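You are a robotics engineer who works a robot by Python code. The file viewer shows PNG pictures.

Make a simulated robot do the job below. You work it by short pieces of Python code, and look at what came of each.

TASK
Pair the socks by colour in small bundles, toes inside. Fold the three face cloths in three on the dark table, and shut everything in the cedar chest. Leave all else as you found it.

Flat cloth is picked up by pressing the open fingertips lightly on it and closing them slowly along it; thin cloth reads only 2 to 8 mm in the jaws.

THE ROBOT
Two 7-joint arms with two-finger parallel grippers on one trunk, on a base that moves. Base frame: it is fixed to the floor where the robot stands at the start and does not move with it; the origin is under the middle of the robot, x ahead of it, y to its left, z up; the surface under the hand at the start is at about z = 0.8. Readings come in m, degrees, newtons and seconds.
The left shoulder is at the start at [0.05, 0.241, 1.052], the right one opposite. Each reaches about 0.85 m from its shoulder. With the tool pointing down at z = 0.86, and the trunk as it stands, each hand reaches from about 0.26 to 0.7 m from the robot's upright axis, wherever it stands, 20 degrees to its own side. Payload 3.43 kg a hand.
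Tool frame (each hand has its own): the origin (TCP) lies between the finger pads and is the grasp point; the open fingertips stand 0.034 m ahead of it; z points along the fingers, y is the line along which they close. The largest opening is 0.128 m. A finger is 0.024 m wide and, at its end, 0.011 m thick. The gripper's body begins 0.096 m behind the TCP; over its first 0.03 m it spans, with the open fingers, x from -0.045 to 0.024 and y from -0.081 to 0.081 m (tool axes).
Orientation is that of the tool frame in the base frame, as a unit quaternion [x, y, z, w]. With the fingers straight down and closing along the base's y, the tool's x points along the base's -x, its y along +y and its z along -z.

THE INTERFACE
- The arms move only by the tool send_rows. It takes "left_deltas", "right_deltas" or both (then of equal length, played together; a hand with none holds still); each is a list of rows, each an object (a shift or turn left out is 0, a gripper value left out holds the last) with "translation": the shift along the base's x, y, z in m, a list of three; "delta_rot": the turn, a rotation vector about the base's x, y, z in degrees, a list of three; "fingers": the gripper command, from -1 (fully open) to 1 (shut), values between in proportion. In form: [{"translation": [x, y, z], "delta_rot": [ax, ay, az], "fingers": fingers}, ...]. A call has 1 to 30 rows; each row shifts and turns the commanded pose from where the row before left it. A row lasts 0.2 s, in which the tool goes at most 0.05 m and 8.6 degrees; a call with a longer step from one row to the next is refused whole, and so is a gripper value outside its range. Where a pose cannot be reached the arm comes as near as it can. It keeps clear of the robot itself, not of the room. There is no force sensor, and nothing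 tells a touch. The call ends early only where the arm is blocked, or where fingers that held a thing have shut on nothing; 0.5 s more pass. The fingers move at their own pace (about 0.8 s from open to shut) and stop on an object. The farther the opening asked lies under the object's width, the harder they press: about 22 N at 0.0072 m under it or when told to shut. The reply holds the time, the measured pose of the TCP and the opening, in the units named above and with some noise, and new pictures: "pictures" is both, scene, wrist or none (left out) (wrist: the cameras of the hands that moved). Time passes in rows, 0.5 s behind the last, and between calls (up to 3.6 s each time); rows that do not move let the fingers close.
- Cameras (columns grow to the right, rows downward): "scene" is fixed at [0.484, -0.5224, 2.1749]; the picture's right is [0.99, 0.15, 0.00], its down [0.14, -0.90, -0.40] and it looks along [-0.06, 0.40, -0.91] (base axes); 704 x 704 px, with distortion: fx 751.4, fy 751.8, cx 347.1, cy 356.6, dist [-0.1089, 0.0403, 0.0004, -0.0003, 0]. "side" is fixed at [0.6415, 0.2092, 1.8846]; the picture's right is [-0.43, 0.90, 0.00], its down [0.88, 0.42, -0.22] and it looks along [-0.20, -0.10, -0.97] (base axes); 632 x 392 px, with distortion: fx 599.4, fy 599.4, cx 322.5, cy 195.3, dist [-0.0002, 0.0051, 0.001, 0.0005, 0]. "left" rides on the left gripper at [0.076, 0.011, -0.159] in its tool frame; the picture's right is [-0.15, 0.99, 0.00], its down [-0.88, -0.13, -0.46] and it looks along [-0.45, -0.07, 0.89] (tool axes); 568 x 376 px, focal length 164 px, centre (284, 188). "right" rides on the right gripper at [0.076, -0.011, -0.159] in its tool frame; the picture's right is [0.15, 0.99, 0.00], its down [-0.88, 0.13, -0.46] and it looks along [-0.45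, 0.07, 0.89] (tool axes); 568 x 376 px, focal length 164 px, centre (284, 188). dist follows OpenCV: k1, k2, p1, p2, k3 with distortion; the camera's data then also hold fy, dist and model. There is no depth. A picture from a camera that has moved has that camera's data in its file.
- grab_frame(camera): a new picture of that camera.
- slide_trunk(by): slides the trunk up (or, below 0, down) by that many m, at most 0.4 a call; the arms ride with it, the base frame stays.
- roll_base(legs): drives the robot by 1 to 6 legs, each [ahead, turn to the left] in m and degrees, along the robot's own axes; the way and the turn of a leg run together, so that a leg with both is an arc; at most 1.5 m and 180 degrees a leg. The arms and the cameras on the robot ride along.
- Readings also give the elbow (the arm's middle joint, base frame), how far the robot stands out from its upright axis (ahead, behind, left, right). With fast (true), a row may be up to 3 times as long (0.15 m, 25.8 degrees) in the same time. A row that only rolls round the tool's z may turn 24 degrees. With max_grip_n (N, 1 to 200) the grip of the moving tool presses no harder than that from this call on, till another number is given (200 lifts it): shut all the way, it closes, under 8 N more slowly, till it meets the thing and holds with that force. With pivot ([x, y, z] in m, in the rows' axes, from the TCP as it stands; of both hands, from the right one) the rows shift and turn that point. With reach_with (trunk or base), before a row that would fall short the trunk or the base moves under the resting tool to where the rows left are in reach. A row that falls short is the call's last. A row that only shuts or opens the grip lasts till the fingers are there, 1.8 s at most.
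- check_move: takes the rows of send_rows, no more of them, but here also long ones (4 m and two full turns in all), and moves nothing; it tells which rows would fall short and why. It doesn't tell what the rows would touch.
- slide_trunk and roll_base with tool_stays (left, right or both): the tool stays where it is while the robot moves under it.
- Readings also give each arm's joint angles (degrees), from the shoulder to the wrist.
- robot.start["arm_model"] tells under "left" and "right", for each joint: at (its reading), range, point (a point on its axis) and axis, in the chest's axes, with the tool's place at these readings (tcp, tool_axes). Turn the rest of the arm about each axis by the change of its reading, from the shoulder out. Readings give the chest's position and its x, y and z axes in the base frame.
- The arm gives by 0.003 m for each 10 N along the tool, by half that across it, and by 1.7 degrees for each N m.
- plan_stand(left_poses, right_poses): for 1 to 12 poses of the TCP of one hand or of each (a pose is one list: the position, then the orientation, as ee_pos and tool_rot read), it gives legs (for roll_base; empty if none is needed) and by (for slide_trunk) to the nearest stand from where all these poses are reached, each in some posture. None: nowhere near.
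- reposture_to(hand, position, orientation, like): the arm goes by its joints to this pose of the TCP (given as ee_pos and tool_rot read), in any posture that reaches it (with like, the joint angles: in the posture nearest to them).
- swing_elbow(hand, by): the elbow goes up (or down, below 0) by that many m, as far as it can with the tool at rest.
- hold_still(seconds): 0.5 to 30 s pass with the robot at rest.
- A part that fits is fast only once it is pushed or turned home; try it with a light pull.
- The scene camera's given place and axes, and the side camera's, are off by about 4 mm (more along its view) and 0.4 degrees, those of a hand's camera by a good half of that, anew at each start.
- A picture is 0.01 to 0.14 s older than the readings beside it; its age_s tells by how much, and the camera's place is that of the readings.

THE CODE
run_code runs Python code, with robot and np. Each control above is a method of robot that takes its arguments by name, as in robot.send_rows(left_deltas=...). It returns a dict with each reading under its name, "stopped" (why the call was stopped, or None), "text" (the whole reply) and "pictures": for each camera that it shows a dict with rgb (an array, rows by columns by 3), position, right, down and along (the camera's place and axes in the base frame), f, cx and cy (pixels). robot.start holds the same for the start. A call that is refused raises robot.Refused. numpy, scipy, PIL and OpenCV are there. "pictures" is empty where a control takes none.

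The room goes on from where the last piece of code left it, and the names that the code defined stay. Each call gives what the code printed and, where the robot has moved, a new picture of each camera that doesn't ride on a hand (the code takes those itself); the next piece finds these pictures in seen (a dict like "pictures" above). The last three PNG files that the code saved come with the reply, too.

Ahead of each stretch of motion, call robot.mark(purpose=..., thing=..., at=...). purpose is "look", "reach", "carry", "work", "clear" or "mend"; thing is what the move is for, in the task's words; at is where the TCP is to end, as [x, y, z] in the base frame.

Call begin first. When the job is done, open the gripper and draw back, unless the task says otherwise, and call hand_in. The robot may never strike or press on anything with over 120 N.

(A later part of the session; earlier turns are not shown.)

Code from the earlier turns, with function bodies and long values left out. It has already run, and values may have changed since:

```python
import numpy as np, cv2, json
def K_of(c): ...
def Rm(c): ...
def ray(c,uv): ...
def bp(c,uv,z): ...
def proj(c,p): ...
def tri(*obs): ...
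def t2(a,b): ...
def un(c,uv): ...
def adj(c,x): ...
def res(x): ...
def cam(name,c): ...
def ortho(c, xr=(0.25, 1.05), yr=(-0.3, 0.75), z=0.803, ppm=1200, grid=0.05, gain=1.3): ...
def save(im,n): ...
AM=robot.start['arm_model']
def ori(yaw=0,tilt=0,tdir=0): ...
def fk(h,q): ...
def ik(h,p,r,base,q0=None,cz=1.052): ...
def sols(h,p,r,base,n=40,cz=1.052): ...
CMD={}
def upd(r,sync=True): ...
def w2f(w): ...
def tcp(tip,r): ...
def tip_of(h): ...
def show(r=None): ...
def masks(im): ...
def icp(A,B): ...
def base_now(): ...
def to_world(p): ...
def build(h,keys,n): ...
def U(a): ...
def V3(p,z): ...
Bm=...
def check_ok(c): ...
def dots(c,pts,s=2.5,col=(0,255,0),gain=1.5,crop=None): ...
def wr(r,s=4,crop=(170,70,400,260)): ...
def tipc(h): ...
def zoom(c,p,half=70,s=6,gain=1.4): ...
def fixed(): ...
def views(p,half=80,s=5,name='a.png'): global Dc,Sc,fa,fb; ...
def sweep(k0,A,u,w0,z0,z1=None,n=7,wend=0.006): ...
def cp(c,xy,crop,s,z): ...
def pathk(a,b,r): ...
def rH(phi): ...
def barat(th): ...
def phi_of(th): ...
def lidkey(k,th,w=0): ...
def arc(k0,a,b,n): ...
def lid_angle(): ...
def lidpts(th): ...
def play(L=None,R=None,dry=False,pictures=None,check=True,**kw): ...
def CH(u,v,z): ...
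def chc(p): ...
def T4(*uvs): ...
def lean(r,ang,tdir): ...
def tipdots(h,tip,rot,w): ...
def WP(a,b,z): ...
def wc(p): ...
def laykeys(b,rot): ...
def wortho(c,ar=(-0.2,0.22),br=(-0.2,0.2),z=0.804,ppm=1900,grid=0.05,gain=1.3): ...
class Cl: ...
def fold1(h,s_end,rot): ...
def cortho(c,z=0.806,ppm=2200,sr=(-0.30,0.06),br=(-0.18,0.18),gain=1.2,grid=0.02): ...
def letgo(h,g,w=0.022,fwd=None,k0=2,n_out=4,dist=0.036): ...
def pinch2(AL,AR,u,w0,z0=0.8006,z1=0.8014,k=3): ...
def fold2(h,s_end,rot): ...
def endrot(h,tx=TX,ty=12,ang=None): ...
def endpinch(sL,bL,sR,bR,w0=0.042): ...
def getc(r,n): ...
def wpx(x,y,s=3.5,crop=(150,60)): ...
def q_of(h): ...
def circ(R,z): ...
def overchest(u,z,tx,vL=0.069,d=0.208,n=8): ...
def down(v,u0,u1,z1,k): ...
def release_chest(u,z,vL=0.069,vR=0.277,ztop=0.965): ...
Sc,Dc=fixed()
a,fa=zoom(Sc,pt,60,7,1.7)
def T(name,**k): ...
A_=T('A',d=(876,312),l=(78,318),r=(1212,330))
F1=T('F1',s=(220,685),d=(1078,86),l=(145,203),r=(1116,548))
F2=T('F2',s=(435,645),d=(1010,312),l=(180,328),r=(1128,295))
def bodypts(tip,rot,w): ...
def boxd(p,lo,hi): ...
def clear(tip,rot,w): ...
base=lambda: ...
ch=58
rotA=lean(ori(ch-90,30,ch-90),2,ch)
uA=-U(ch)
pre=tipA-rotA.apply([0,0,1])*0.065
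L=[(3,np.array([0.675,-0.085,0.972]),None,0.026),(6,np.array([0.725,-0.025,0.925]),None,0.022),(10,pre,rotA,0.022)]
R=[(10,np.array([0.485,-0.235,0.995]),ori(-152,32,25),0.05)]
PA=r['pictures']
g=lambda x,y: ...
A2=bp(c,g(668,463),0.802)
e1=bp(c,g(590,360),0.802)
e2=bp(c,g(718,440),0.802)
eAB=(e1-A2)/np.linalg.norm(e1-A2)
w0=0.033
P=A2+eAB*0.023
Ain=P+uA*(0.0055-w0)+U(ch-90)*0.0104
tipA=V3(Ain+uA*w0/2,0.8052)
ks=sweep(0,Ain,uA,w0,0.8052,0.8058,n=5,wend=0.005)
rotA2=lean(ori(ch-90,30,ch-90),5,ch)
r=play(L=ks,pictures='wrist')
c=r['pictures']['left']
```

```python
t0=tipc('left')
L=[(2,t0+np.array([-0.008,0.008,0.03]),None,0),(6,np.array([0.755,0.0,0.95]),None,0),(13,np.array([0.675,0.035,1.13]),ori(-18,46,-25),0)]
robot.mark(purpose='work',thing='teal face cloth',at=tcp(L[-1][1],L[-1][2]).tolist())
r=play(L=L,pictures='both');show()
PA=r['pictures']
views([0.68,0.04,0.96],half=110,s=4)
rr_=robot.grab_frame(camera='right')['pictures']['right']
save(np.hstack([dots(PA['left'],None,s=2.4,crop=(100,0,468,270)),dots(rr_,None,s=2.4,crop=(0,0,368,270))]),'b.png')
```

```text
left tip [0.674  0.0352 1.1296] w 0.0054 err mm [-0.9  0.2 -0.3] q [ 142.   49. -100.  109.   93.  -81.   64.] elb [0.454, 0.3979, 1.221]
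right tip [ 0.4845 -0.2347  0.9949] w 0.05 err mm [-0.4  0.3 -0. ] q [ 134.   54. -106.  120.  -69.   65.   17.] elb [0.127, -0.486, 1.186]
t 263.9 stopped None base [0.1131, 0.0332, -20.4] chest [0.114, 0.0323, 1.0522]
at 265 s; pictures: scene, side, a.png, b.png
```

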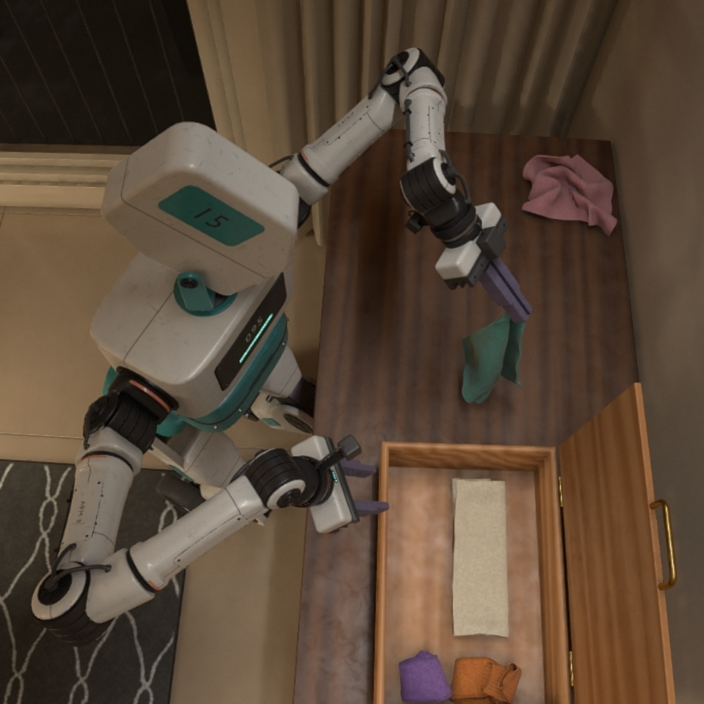

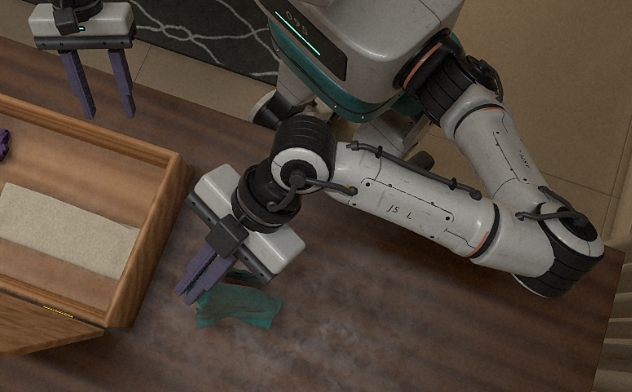

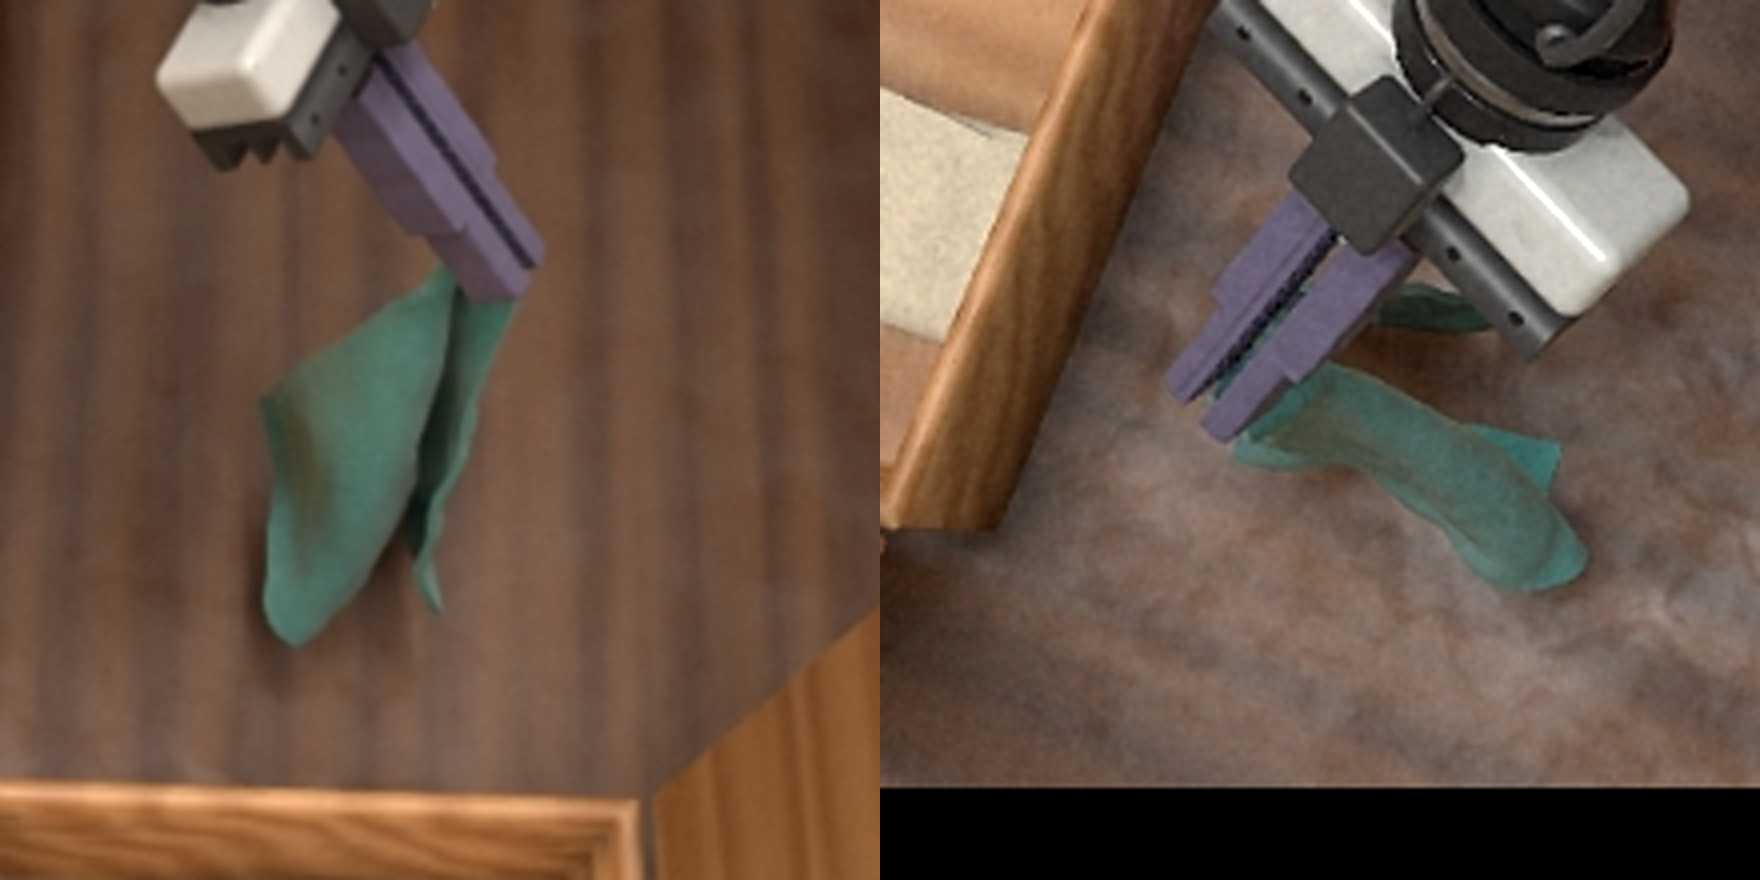

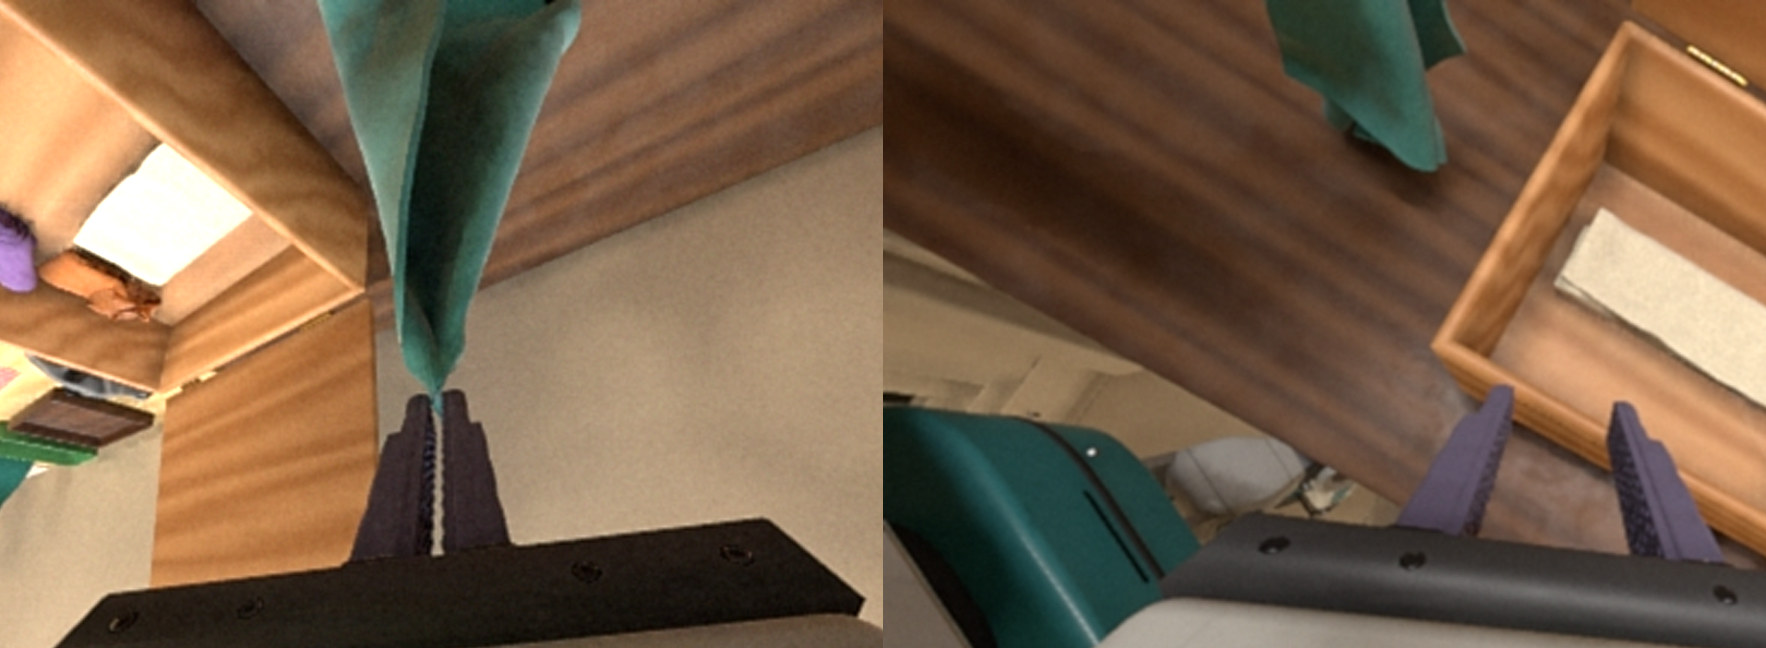

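```python
gr=lambda x,y:wpx(x-883,y,2.4,(0,0))
tB=tri((Sc,fa(263,400)),(rr_,gr(1285,75)));tD=tri((Sc,fa(440,612)),(rr_,gr(1466,52)));print(tB,tD)
tb2=tri((Sc,fa(297,643)),(rr_,gr(1430,170)));print(tb2)
print(np.linalg.norm(tB[0]-tipc('left')),np.linalg.norm(tD[0]-tipc('left')))
a=dots(Dc,[tB[0],tD[0],tb2[0]],s=6,crop=(150,220,330,360),col=(255,0,0));b=dots(rr_,[tB[0],tD[0],tb2[0]],s=6,crop=(130,0,280,140),col=(255,0,0))
save(np.hstack([a,b]),'a.png')
```

```text
(array([0.5984, 0.08  , 0.9041]), [0.0076, 0.0076]) (array([ 0.6901, -0.0168,  0.9136]), [0.0047, 0.0047])
(array([ 0.6323, -0.0124,  0.848 ]), [0.0091, 0.0091])
0.24278800484733692 0.22304903885370933
at 265 s; pictures: a.png
```

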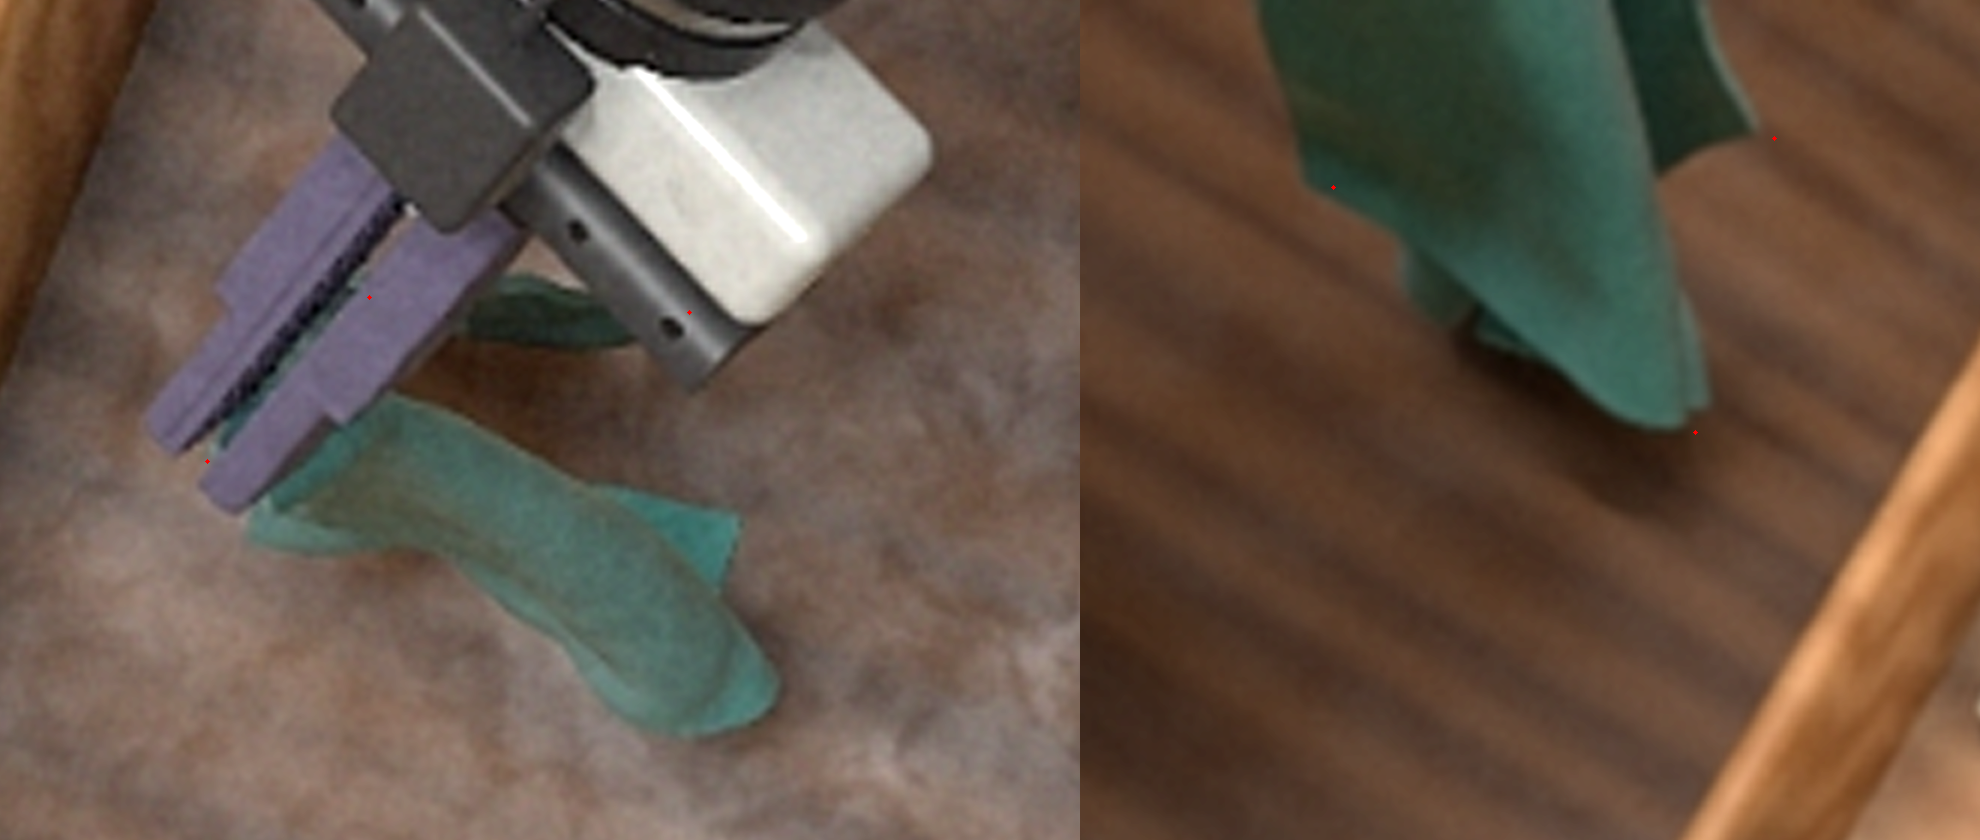

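```python
print(np.array(AM['left']['range']).tolist(),np.array(AM['right']['range']).tolist())
b6=(0.1175,0.0307,6.2)
print(ik('left',tcp(tipc('left'),CMD['left'][1]),CMD['left'][1],base(),q0=q_of('left'))[3].round(3))
for ax_ in([0.66,0.14],[0.66,0.20],[0.70,0.14]):
  for yw,tl,td in((75,45,-15),(90,45,-15),(90,45,10),(100,45,10)):
    ro=ori(yw,tl,td);q,e,er,pts=ik('left',tcp(V3(ax_,1.13),ro),ro,b6,q0=q_of('left'));print('L',ax_,yw,tl,td,round(e,1),round(er,1),q.round())
  for hd in(20,35,50):
    for tl in(55,68):
        ro=ori(hd-180,tl,hd);Bp=V3(np.r_[ax_,0]+U(hd+225)*0.09,0.91)
        for back in(0.06,-0.02):
            tp=Bp-ro.apply([0,0,back])
            q,e,er,pts=ik('right',tcp(tp,ro),ro,b6,q0=q_of('right'));print('   R',hd,tl,back,round(e,1),round(er,1),q.round(),clear(tp,ro,0.05)[0])
```

```text
[[-66.0, 170.0], [-23.0, 147.0], [-147.0, 147.0], [2.0, 144.0], [-164.0, 164.0], [-115.0, 115.0], [-172.0, 172.0]] [[-66.0, 170.0], [-23.0, 147.0], [-147.0, 147.0], [2.0, 144.0], [-164.0, 164.0], [-115.0, 115.0], [-172.0, 172.0]]
[[0.222 0.181 1.052]
 [0.244 0.242 1.052]
 [0.304 0.294 1.1  ]
 [0.452 0.398 1.222]
 [0.477 0.312 1.261]
 [0.499 0.117 1.318]
 [0.535 0.1   1.279]]
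L [0.66, 0.14] 75 45 -15 0.0 0.0 [137.  30. -99.  96.  99. -69. 138.]
L [0.66, 0.14] 90 45 -15 0.0 0.0 [ 137.   30. -100.   96.  100.  -69.  153.]
L [0.66, 0.14] 90 45 10 0.0 0.0 [ 140.   17. -102.   90.   94.  -82.  155.]
L [0.66, 0.14] 100 45 10 0.0 0.0 [ 140.   17. -102.   90.   94.  -82.  165.]
   R 20 55 0.06 0.0 0.0 [ 115.   30.  -99.  140. -129.   84.  103.] 0.0894
   R 20 55 -0.02 0.0 0.0 [ 103.   28. -102.  128. -141.   79.   96.] 0.0742
   R 20 68 0.06 16.2 3.4 [ 143.    2. -130.  142. -140.   73.  146.] 0.0593
   R 20 68 -0.02 0.0 0.0 [ 102.   26. -111.  132. -162.   84.  108.] 0.0598
   R 35 55 0.06 0.0 0.0 [ 110.   50.  -99.  138. -129.   61.   75.] 0.0716
   R 35 55 -0.02 0.0 0.0 [  98.   41.  -98.  125. -139.   58.   74.] 0.0493
   R 35 68 0.06 16.1 2.4 [ 108.   52. -112.  142. -159.   55.   91.] 0.0303
   R 35 68 -0.02 0.5 0.4 [  51.   39.  -58.  130. -162.   66.   51.] 0.026
   R 50 55 0.06 0.0 0.0 [ 113.   58. -106.  127. -110.   37.   40.] 0.0545
   R 50 55 -0.02 0.0 0.0 [ 100.   47. -101.  116. -121.   37.   45.] 0.0385
   R 50 68 0.06 0.0 0.0 [  89.   67.  -93.  133. -140.   29.   52.] 0.0117
   R 50 68 -0.02 0.0 0.0 [  77.   52.  -85.  120. -145.   32.   51.] 0.0127
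L [0.66, 0.2] 75 45 -15 0.0 0.0 [ 137.   39. -100.   98.  100.  -70.  131.]
L [0.66, 0.2] 90 45 -15 0.0 0.0 [ 137.   39. -101.   98.  100.  -69.  146.]
L [0.66, 0.2] 90 45 10 0.0 0.0 [ 140.   27. -102.   95.   92.  -82.  151.]
L [0.66, 0.2] 100 45 10 0.0 0.0 [ 140.   27. -102.   95.   92.  -82.  161.]
   R 20 55 0.06 0.0 0.0 [ 116.   17. -100.  130. -127.   84.  107.] 0.1344
   R 20 55 -0.02 0.0 0.0 [ 104.   16. -103.  119. -138.   79.  100.] 0.1308
   R 20 68 0.06 0.0 0.0 [ 102.   14. -103.  137. -153.  100.  111.] 0.1136
   R 20 68 -0.02 0.0 0.0 [  95.   16. -104.  123. -161.   88.  104.] 0.1172
   R 35 55 0.06 0.0 0.0 [ 108.   36.  -97.  132. -131.   66.   82.] 0.1001
   R 35 55 -0.02 0.0 0.0 [  98.   29.  -98.  119. -140.   62.   78.] 0.0985
   R 35 68 0.06 0.0 0.0 [  91.   39.  -95.  140. -161.   72.   87.] 0.0643
   R 35 68 -0.02 1.7 1.4 [  94.   31. -102.  124. -162.   62.   89.] 0.0759
   R 50 55 0.06 0.0 0.0 [ 108.   47. -100.  124. -118.   43.   51.] 0.0832
   R 50 55 -0.02 0.0 0.0 [  97.   36.  -98.  111. -126.   41.   52.] 0.081
   R 50 68 0.06 0.0 0.0 [  84.   54.  -87.  131. -147.   39.   59.] 0.0425
   R 50 68 -0.02 0.0 0.0 [  77.   40.  -84.  116. -151.   39.   56.] 0.044
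L [0.7, 0.14] 75 45 -15 0.0 0.0 [133.  27. -99.  87.  98. -68. 133.]
L [0.7, 0.14] 90 45 -15 0.0 0.0 [ 134.   27. -100.   87.   99.  -68.  148.]
L [0.7, 0.14] 90 45 10 0.0 0.0 [ 136.   14. -102.   82.   92.  -81.  150.]
L [0.7, 0.14] 100 45 10 0.0 0.0 [ 136.   14. -102.   82.   92.  -81.  160.]
   R 20 55 0.06 0.0 0.0 [ 113.   32. -100.  133. -131.   79.   96.] 0.0867
   R 20 55 -0.02 0.0 0.0 [ 102.   29. -102.  121. -140.   73.   91.] 0.07
   R 20 68 0.06 0.0 0.0 [  98.   33. -102.  141. -159.   90.  101.] 0.0554
   R 20 68 -0.02 0.0 0.0 [ 102.   28. -112.  126. -162.   76.  106.] 0.0557
   R 35 55 0.06 0.0 0.0 [ 109.   49. -100.  131. -128.   56.   69.] 0.0708
   R 35 55 -0.02 0.0 0.0 [  98.   40.  -99.  117. -136.   53.   68.] 0.0454
   R 35 68 0.06 0.0 0.0 [  90.   55.  -94.  138. -159.   56.   78.] 0.0301
   R 35 68 -0.02 0.0 0.0 [  82.   44.  -91.  122. -162.   52.   75.] 0.0241
   R 50 55 0.06 0.0 0.0 [ 113.   55. -108.  118. -104.   34.   32.] 0.0535
   R 50 55 -0.02 0.0 0.0 [ 101.   43. -104.  107. -113.   32.   37.] 0.0352
   R 50 68 0.06 0.0 0.0 [  89.   63.  -93.  125. -132.   26.   44.] 0.0099
   R 50 68 -0.02 0.0 0.0 [  79.   49.  -85.  111. -138.   28.   43.] 0.0114
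at 265 s; pictures: none, as the robot has not moved
```

```python
robot.mark(purpose='work',thing='teal face cloth',at=tcp([0.665,0.225,1.135],ori(86,42,-12)).tolist())
r=upd(robot.roll_base(legs=[[0,26.6]]));show()
L=[(11,np.array([0.665,0.225,1.135]),ori(86,42,-12),0)]
R=[(11,np.array([0.545,0.035,0.955]),ori(38-180,55,38),0.06)]
r=play(L=L,R=R,pictures='both');show()
PA=r['pictures']
views([0.66,0.2,0.96],half=110,s=4)
save(np.hstack([dots(PA['left'],None,s=2.4,crop=(100,0,468,270)),dots(PA['right'],None,s=2.4,crop=(100,0,468,270))]),'b.png')
```

```text
left tip [0.6124 0.2884 1.13  ] w 0.0051 err mm [0. 0. 0.] q [ 142.   49. -100.  109.   93.  -81.   63.] elb [0.251, 0.513, 1.22]
right tip [ 0.5661 -0.0378  0.9949] w 0.05 err mm [0. 0. 0.] q [ 134.   54. -106.  120.  -68.   65.   17.] elb [0.361, -0.424, 1.185]
t 266.6 stopped None base [0.1131, 0.0296, 6.2] chest [0.1141, 0.0322, 1.0522]
CHECK: right hand would fall short: row 11 (row 11: joint 4 at its end (1 is at the shoulder); short by 0.005 m and 2.0 degrees; the last pose is in reach with the trunk moved by -0.05 m; with reach_with the robot looks for a place from which the rows are in reach)
Traceback (most recent call last):
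  File "code96", line 5, in <module>
    r=play(L=L,R=R,pictures='both');show()
  File "code48", line 21, in play
    if not check_ok(c): print('CHECK:',c['text']);raise RuntimeError('check failed')
                                                  ^^^^^^^^^^^^^^^^^^^^^^^^^^^^^^^^^^
RuntimeError: check failed
at 267 s; pictures: scene, side
```

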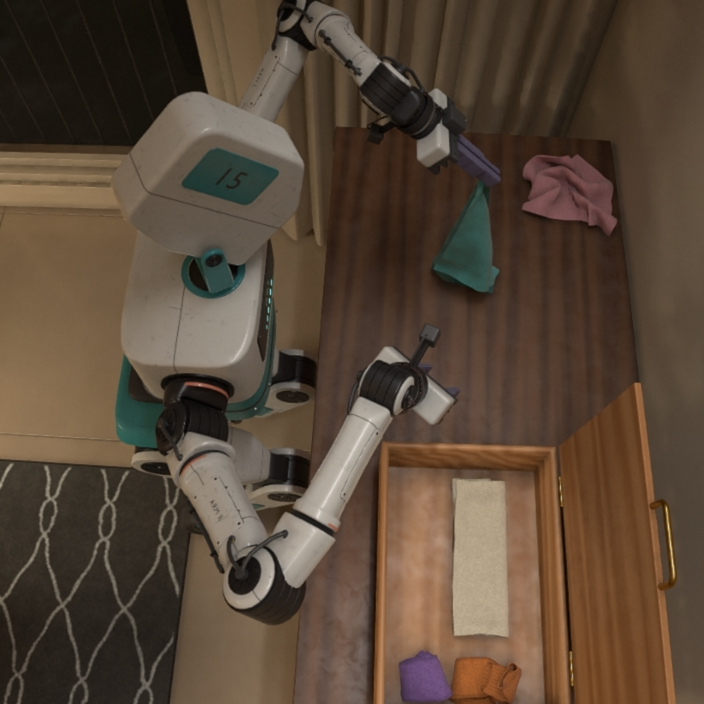

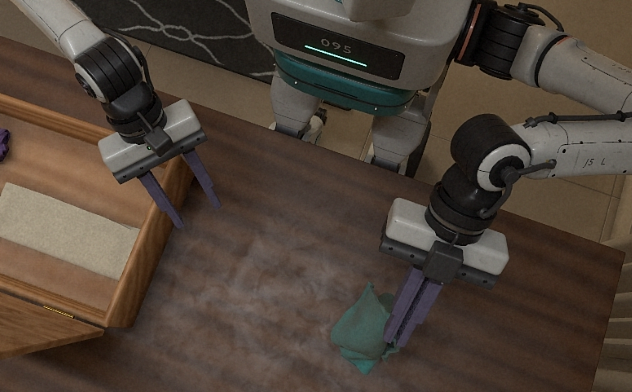

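```python
L=[(9,np.array([0.665,0.235,1.135]),ori(66,42,-12),0)]
R=[(9,np.array([0.565,0.06,0.96]),ori(42-180,52,42),0.06)]
r=play(L=L,R=R,pictures='both');show()
PA=r['pictures']
views([0.66,0.2,0.96],half=110,s=4)
save(np.hstack([dots(PA['left'],None,s=2.4,crop=(100,0,468,270)),dots(PA['right'],None,s=2.4,crop=(100,0,468,270))]),'b.png')
```

```text
left tip [0.6654 0.2353 1.135 ] w 0.0051 err mm [ 0.4  0.5 -0.1] q [135.  40. -99.  93. 101. -74. 115.] elb [0.296, 0.479, 1.228]
right tip [0.5646 0.0608 0.9595] w 0.0602 err mm [-0.4  0.9 -0.3] q [ 127.   42. -109.  137. -118.   51.   77.] elb [0.406, -0.374, 1.194]
t 272.9 stopped None base [0.1131, 0.0297, 6.2] chest [0.1141, 0.0324, 1.0514]
at 273 s; pictures: scene, side, a.png, b.png
```

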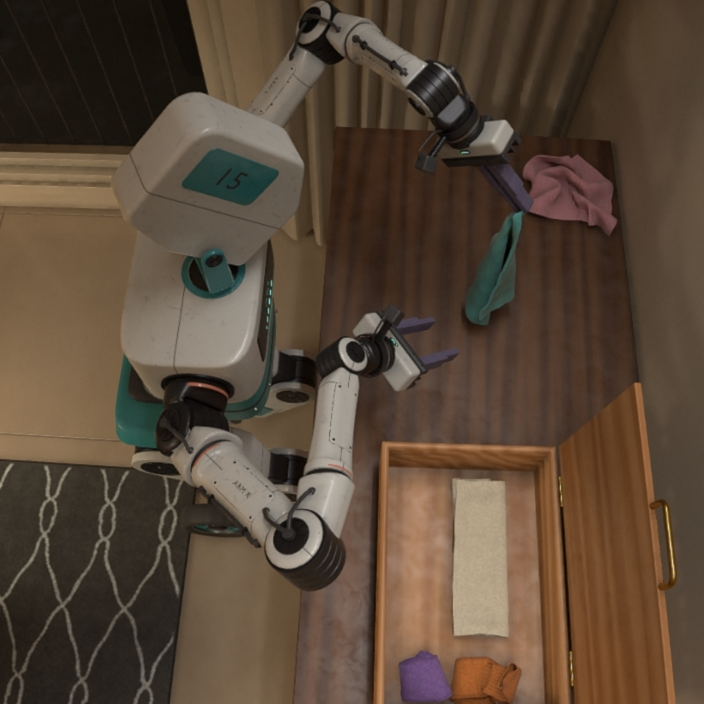

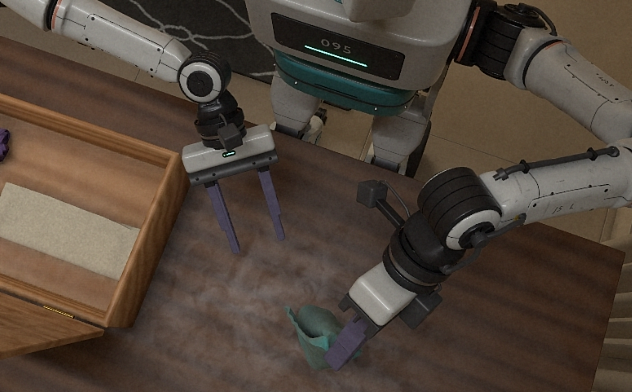

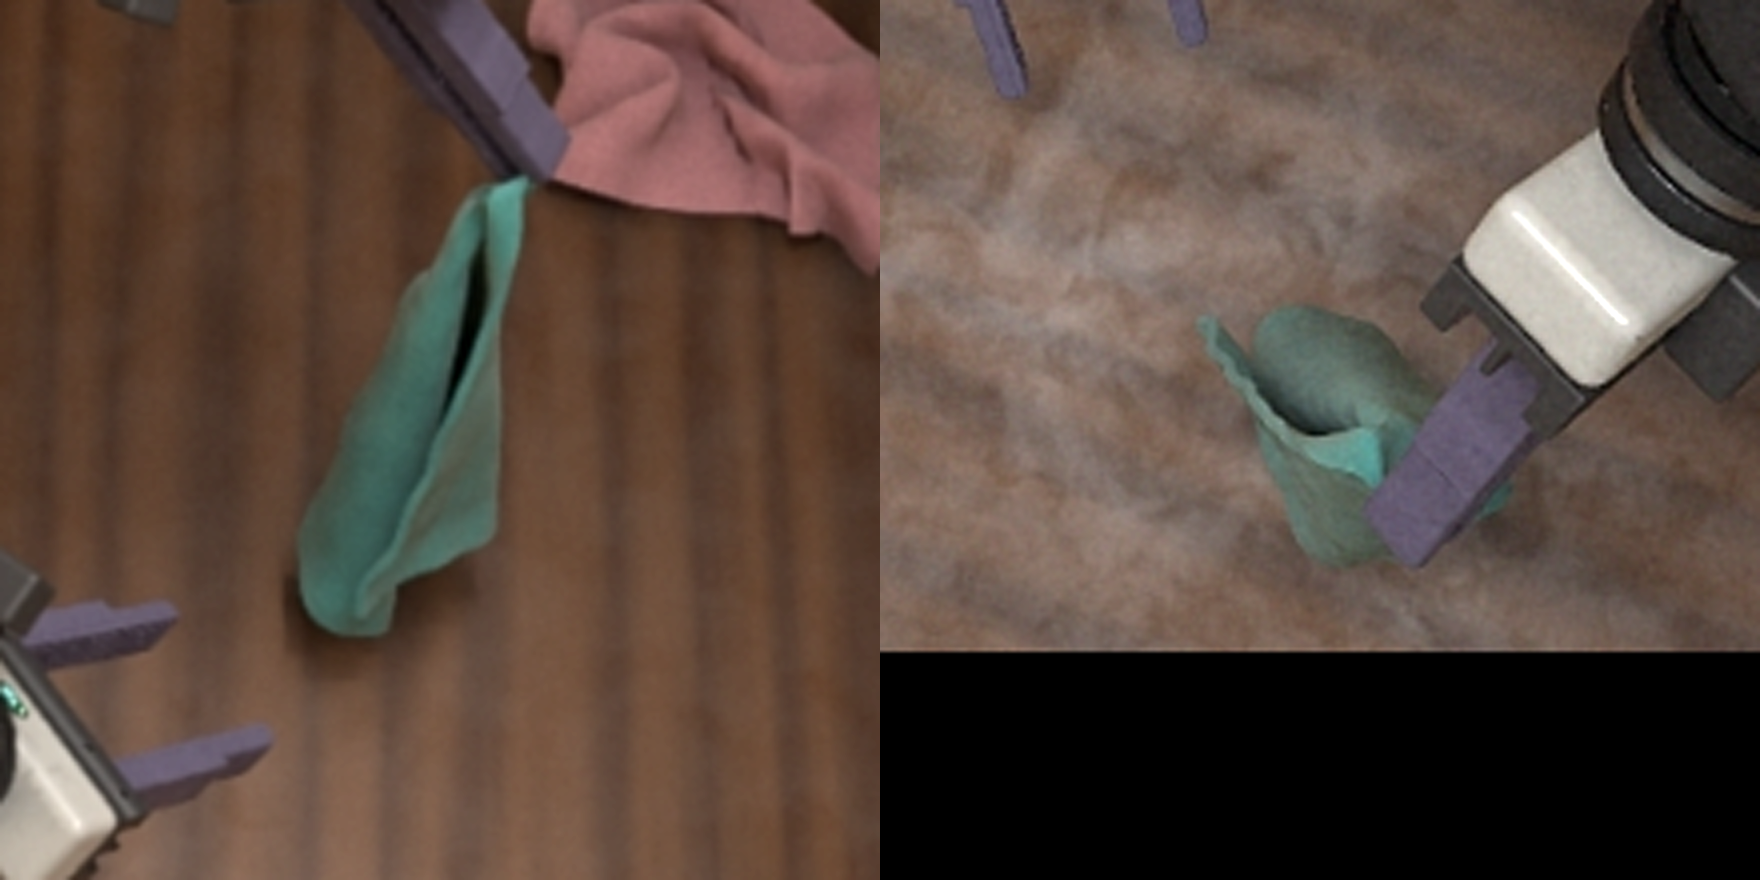

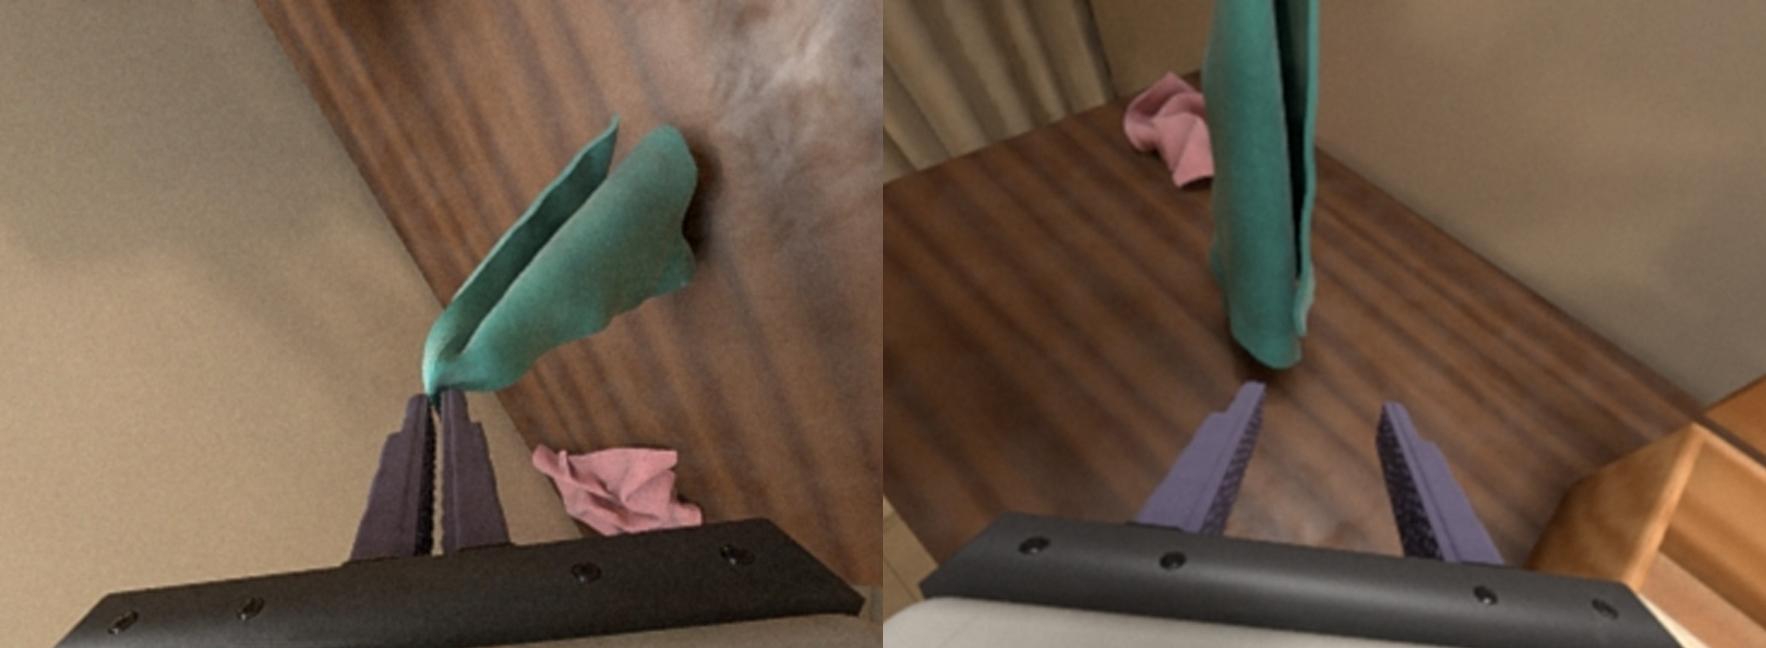

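```python
Sc,Dc=fixed();cl_=robot.grab_frame(camera='left')['pictures']['left'];cr_=robot.grab_frame(camera='right')['pictures']['right']
p0=[0.625,0.165,0.9]
a,fa=zoom(Sc,p0,40,7,1.6);b,fb=zoom(Dc,p0,40,7,1.6);c1,fl=zoom(cl_,p0,40,7,1.3);c2,fr=zoom(cr_,p0,40,7,1.5)
save(np.vstack([np.hstack([a,b]),np.hstack([c1,c2])]),'a.png')
```

```text
at 276 s; pictures: a.png
```

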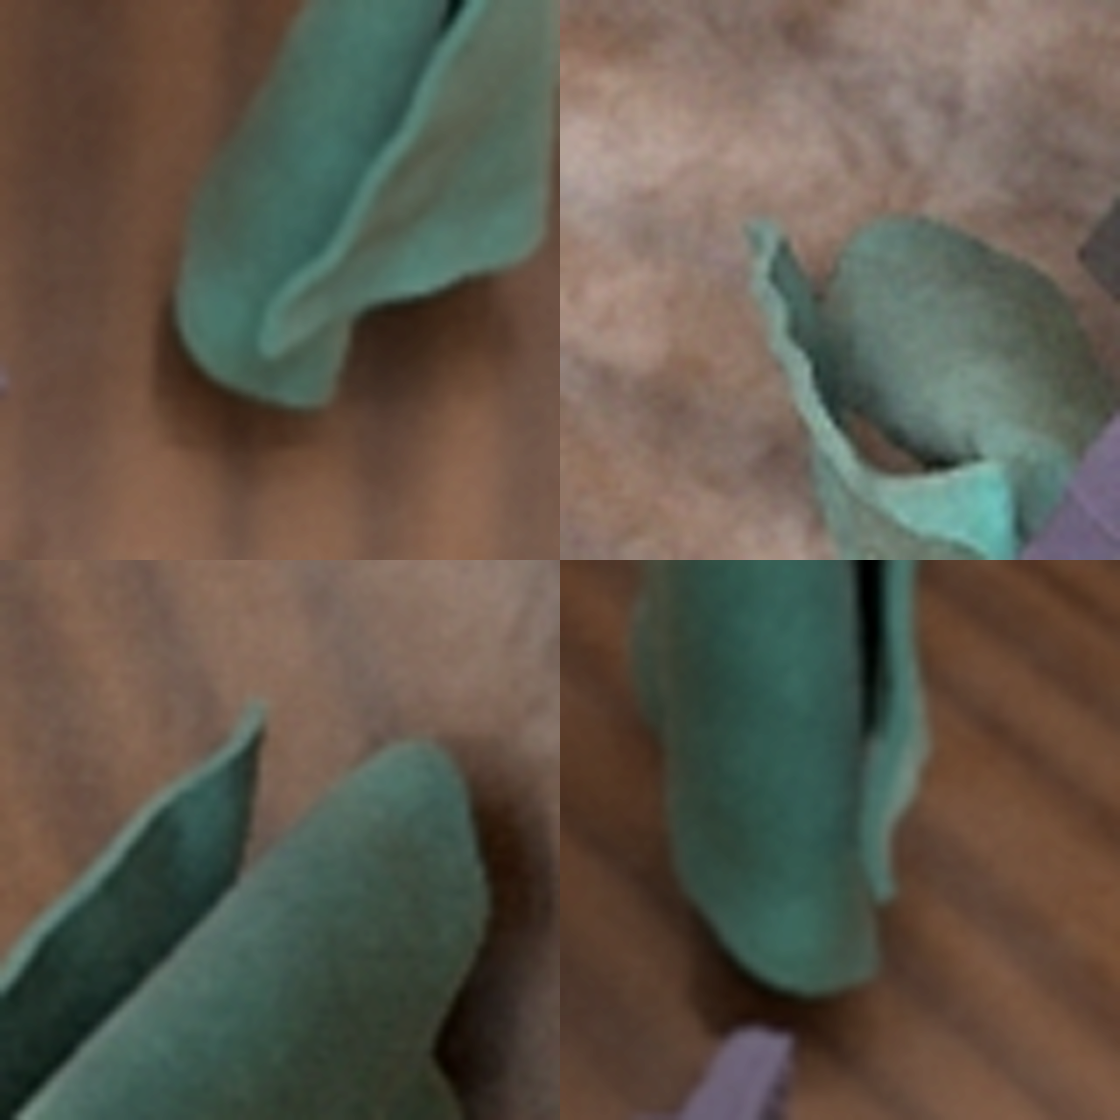

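```python
def T4(name,**k):
    obs=[]
    for n,p in k.items():
        c,f={'s':(Sc,fa),'d':(Dc,lambda x,y:fb(x-560,y)),'l':(cl_,lambda x,y:fl(x,y-560)),'r':(cr_,lambda x,y:fr(x-560,y-560))}[n]
        obs.append((c,f(*p)))
    t=tri(*obs);print(name,t);return t[0]
Bt=T4('B',s=(270,355),d=(762,222),l=(258,703),r=(885,903))
lob=T4('lobe',s=(200,370),d=(885,218),l=(425,741),r=(770,985))
print(np.linalg.norm(Bt-tipc('left')))
# edge AB and the lower edge, by rays crossed with candidate planes
def epi(c1,uv1,c2,curve):
    best=None
    for a,b in zip(curve[:-1],curve[1:]):
        for t in np.linspace(0,1,20):
            p,res=tri((c1,uv1),(c2,a+(b-a)*t))
            if best is None or max(res)<best[1]: best=(p,max(res))
    return best
cur=[fl(x,y-560) for x,y in[(258,703),(235,742),(170,790),(90,885),(0,975)]]
for p in[(272,315),(300,285),(335,240),(385,150),(425,60)]: print('edge',epi(Sc,fa(*p),cl_,cur))
cur=[fl(x,y-560) for x,y in[(258,703),(264,730),(250,810),(240,880)]]
for p in[(310,335),(352,318),(420,297)]: print('low',epi(Sc,fa(*p),cl_,cur))
cur=[fl(x,y-560) for x,y in[(425,741),(385,748),(320,800),(240,882),(130,1000),(20,1118)]]
for p in[(835,265),(828,310),(845,400)]: print('lobe side',epi(Dc,fb(p[0]-560,p[1]),cl_,cur))
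```

```text
B (array([0.6191, 0.1393, 0.9072]), [0.0016, 0.0027, 0.0037, 0.0018])
lobe (array([0.6039, 0.1629, 0.8555]), [0.0047, 0.0022, 0.0037, 0.0062])
0.25133706005009654
edge (array([0.6182, 0.142 , 0.926 ]), 0.0)
edge (array([0.6231, 0.1444, 0.9401]), 0.0002)
edge (array([0.6291, 0.1489, 0.9589]), 0.0001)
edge (array([0.6359, 0.1585, 0.9923]), 0.0001)
edge (array([0.6385, 0.1661, 1.0245]), 0.0017)
low (array([0.6322, 0.1539, 0.8951]), 0.0001)
low (array([0.6433, 0.1649, 0.8865]), 0.0012)
low (array([0.652 , 0.1681, 0.8892]), 0.0108)
lobe side (array([0.6211, 0.1602, 0.8875]), 0.0001)
lobe side (array([0.6311, 0.1635, 0.893 ]), 0.0001)
lobe side (array([0.6474, 0.1782, 0.9526]), 0.0001)
at 276 s; pictures: none, as the robot has not moved
```

```python
hd=47;rotB=ori(hd-180,58,hd);zB=rotB.apply([0,0,1]);xB=rotB.apply([1,0,0]);nB=U(hd+90)
o=np.array(cr_['position']);d=ray(cr_,fr(885-560,903-560));d=d[1] if isinstance(d,tuple) else d;d=d/np.linalg.norm(d)
Br=o+d*np.dot(Bt-o,d);print(Br,Bt)
Bm=(Br*2+Bt)/3
gB=Bm+zB*0.029+xB*0.015
w=0.028;off=-nB*(w/2-0.009)
pre=gB+off-zB*0.045
robot.mark(purpose='reach',thing='teal face cloth',at=tcp(gB,rotB).tolist())
r=play(R=[(5,pre,rotB,w)],pictures='wrist');show()
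cr_=r['pictures']['right'];cl_=robot.grab_frame(camera='left')['pictures']['left'];Sc,Dc=fixed()
a,fa=zoom(Sc,p0,40,7,1.6);b,fb=zoom(Dc,p0,40,7,1.6);c1,fl=zoom(cl_,p0,40,7,1.3);c2,fr=zoom(cr_,p0,40,7,1.5)
save(np.vstack([np.hstack([a,b]),np.hstack([c1,c2])]),'a.png')
save(dots(cr_,tipdots('right',gB+off,rotB,w),s=6,crop=(220,70,360,210),col=(255,0,0)),'b.png')
```

```text
Traceback (most recent call last):
  File "code100", line 3, in <module>
    Br=o+d*np.dot(Bt-o,d);print(Br,Bt)
           ~~~~~~^^^^^^^^
ValueError: shapes (3,) and (1,3) not aligned: 3 (dim 0) != 1 (dim 0)
at 276 s; pictures: none, as the robot has not moved
```

```python
d=np.ravel(d)
Br=o+d*np.dot(Bt-o,d);print(Br,Bt)
Bm=(Br*2+Bt)/3
gB=Bm+zB*0.029+xB*0.015
w=0.028;off=-nB*(w/2-0.009)
pre=gB+off-zB*0.045
print(gB,pre)
robot.mark(purpose='reach',thing='teal face cloth',at=tcp(gB,rotB).tolist())
r=play(R=[(5,pre,rotB,w)],pictures='wrist');show()
cr_=r['pictures']['right'];cl_=robot.grab_frame(camera='left')['pictures']['left'];Sc,Dc=fixed()
a,fa=zoom(Sc,p0,40,7,1.6);b,fb=zoom(Dc,p0,40,7,1.6);c1,fl=zoom(cl_,p0,40,7,1.3);c2,fr=zoom(cr_,p0,40,7,1.5)
save(np.vstack([np.hstack([a,b]),np.hstack([c1,c2])]),'a.png')
save(dots(cr_,tipdots('right',gB+off,rotB,w),s=6,crop=(220,70,360,210),col=(255,0,0)),'b.png')
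```

```text
[0.6176 0.1401 0.9067] [0.6191 0.1393 0.9072]
[0.6403 0.1636 0.9042] [0.6179 0.1323 0.9281]
left tip [0.6644 0.2354 1.1349] w 0.0051 err mm [-0.5  0.5 -0.1] q [136.  40. -99.  93. 101. -75. 116.] elb [0.296, 0.479, 1.229]
right tip [0.6177 0.133  0.9276] w 0.0279 err mm [-0.2  0.7 -0.5] q [ 114.   32. -111.  124. -139.   44.   82.] elb [0.456, -0.323, 1.156]
t 276.9 stopped None base [0.1131, 0.0297, 6.2] chest [0.1141, 0.0324, 1.0527]
at 277 s; pictures: scene, side, a.png, b.png
```

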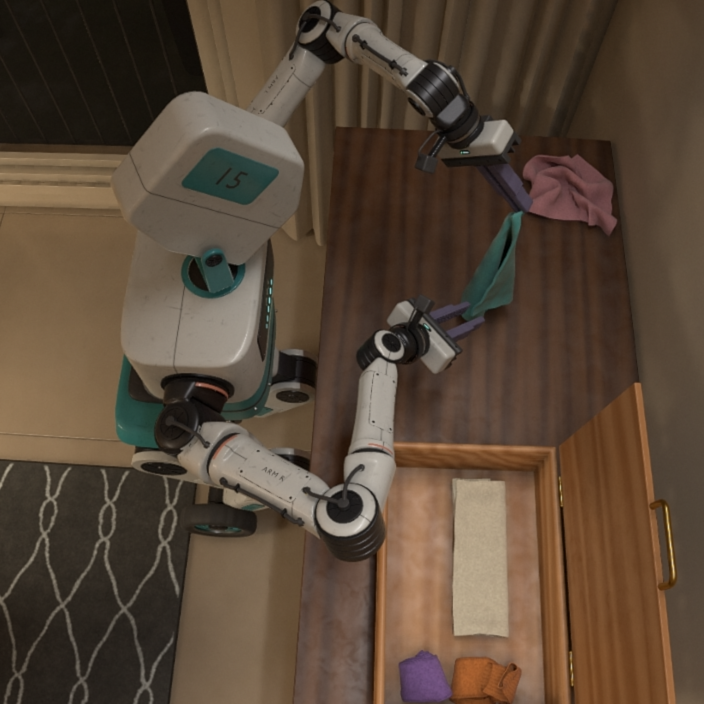

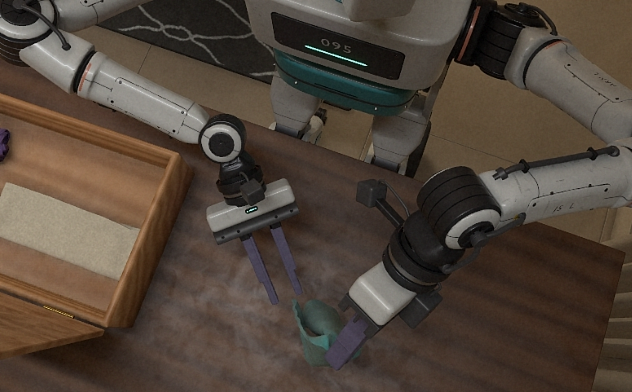

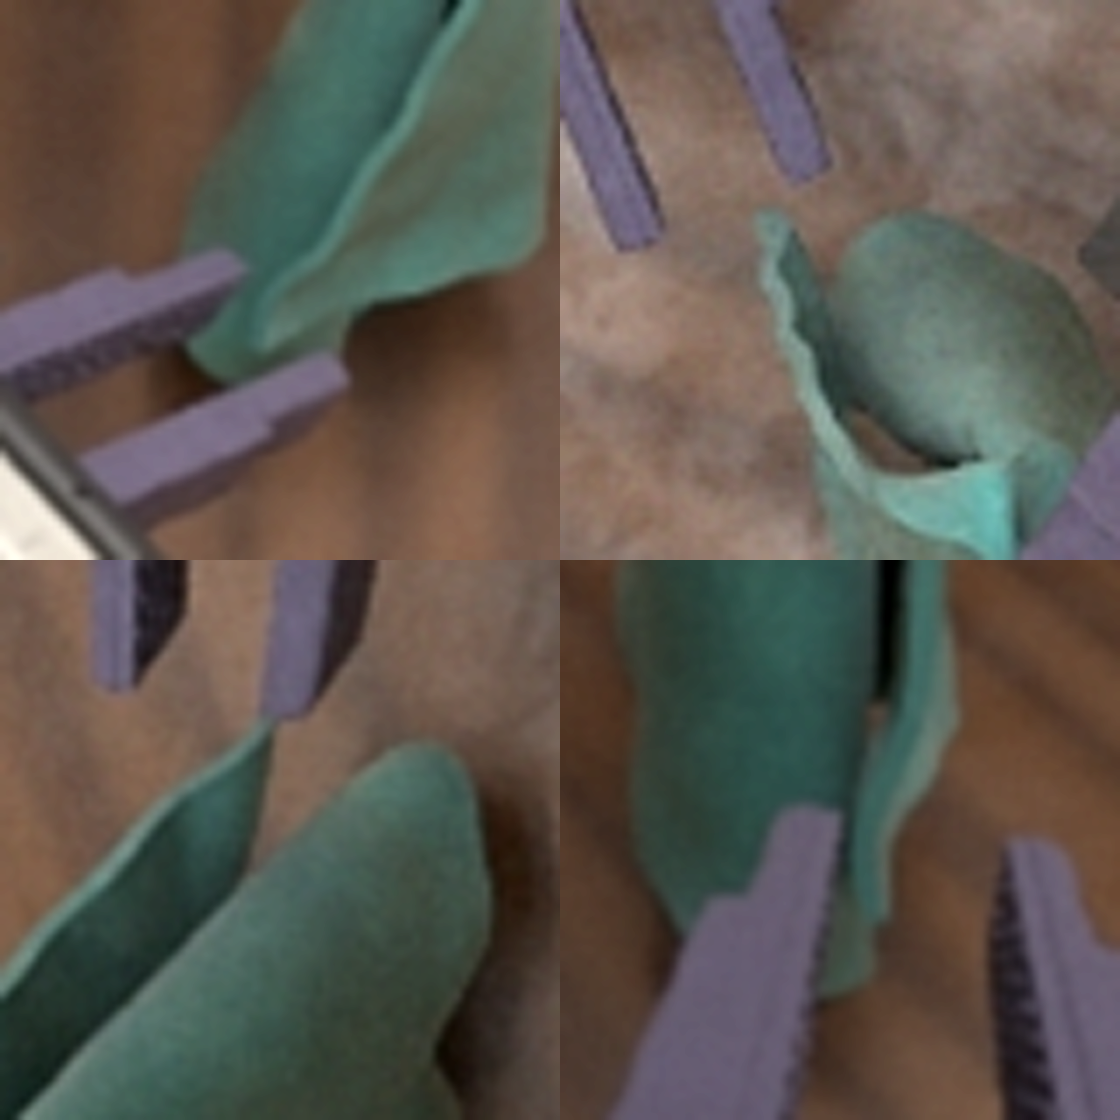

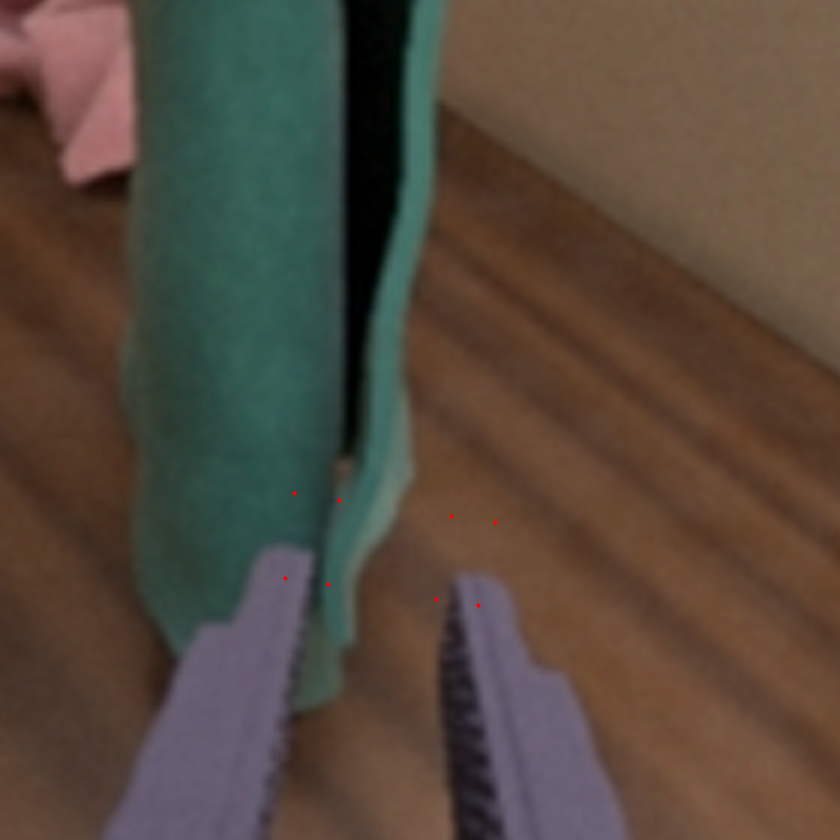

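```python
gI=gB+off+nB*0.003
R=[(1,pre+nB*0.003+zB*0.006,None,w),(4,gI,None,w),(5,gI+nB*0.002,None,0.014),(6,gI+nB*0.004,None,0),(8,gI+nB*0.005,None,0)]
r=play(R=R,pictures='wrist');show()
cr_=r['pictures']['right'];cl_=robot.grab_frame(camera='left')['pictures']['left'];Sc,Dc=fixed()
a,fa=zoom(Sc,p0,40,7,1.6);b,fb=zoom(Dc,p0,40,7,1.6);c1,fl=zoom(cl_,p0,40,7,1.3);c2,fr=zoom(cr_,p0,40,7,1.5)
save(np.vstack([np.hstack([a,b]),np.hstack([c1,c2])]),'a.png')
```

```text
left tip [0.6644 0.2354 1.1348] w 0.0051 err mm [-0.5  0.5 -0.2] q [136.  40. -99.  93. 101. -75. 116.] elb [0.296, 0.479, 1.229]
right tip [0.6383 0.1659 0.9045] w 0.0031 err mm [0.3 0.2 0.3] q [ 108.   26. -110.  116. -142.   43.   82.] elb [0.476, -0.289, 1.135]
t 278.6 stopped None base [0.1131, 0.0297, 6.2] chest [0.1141, 0.0323, 1.0527]
at 279 s; pictures: scene, side, a.png
```

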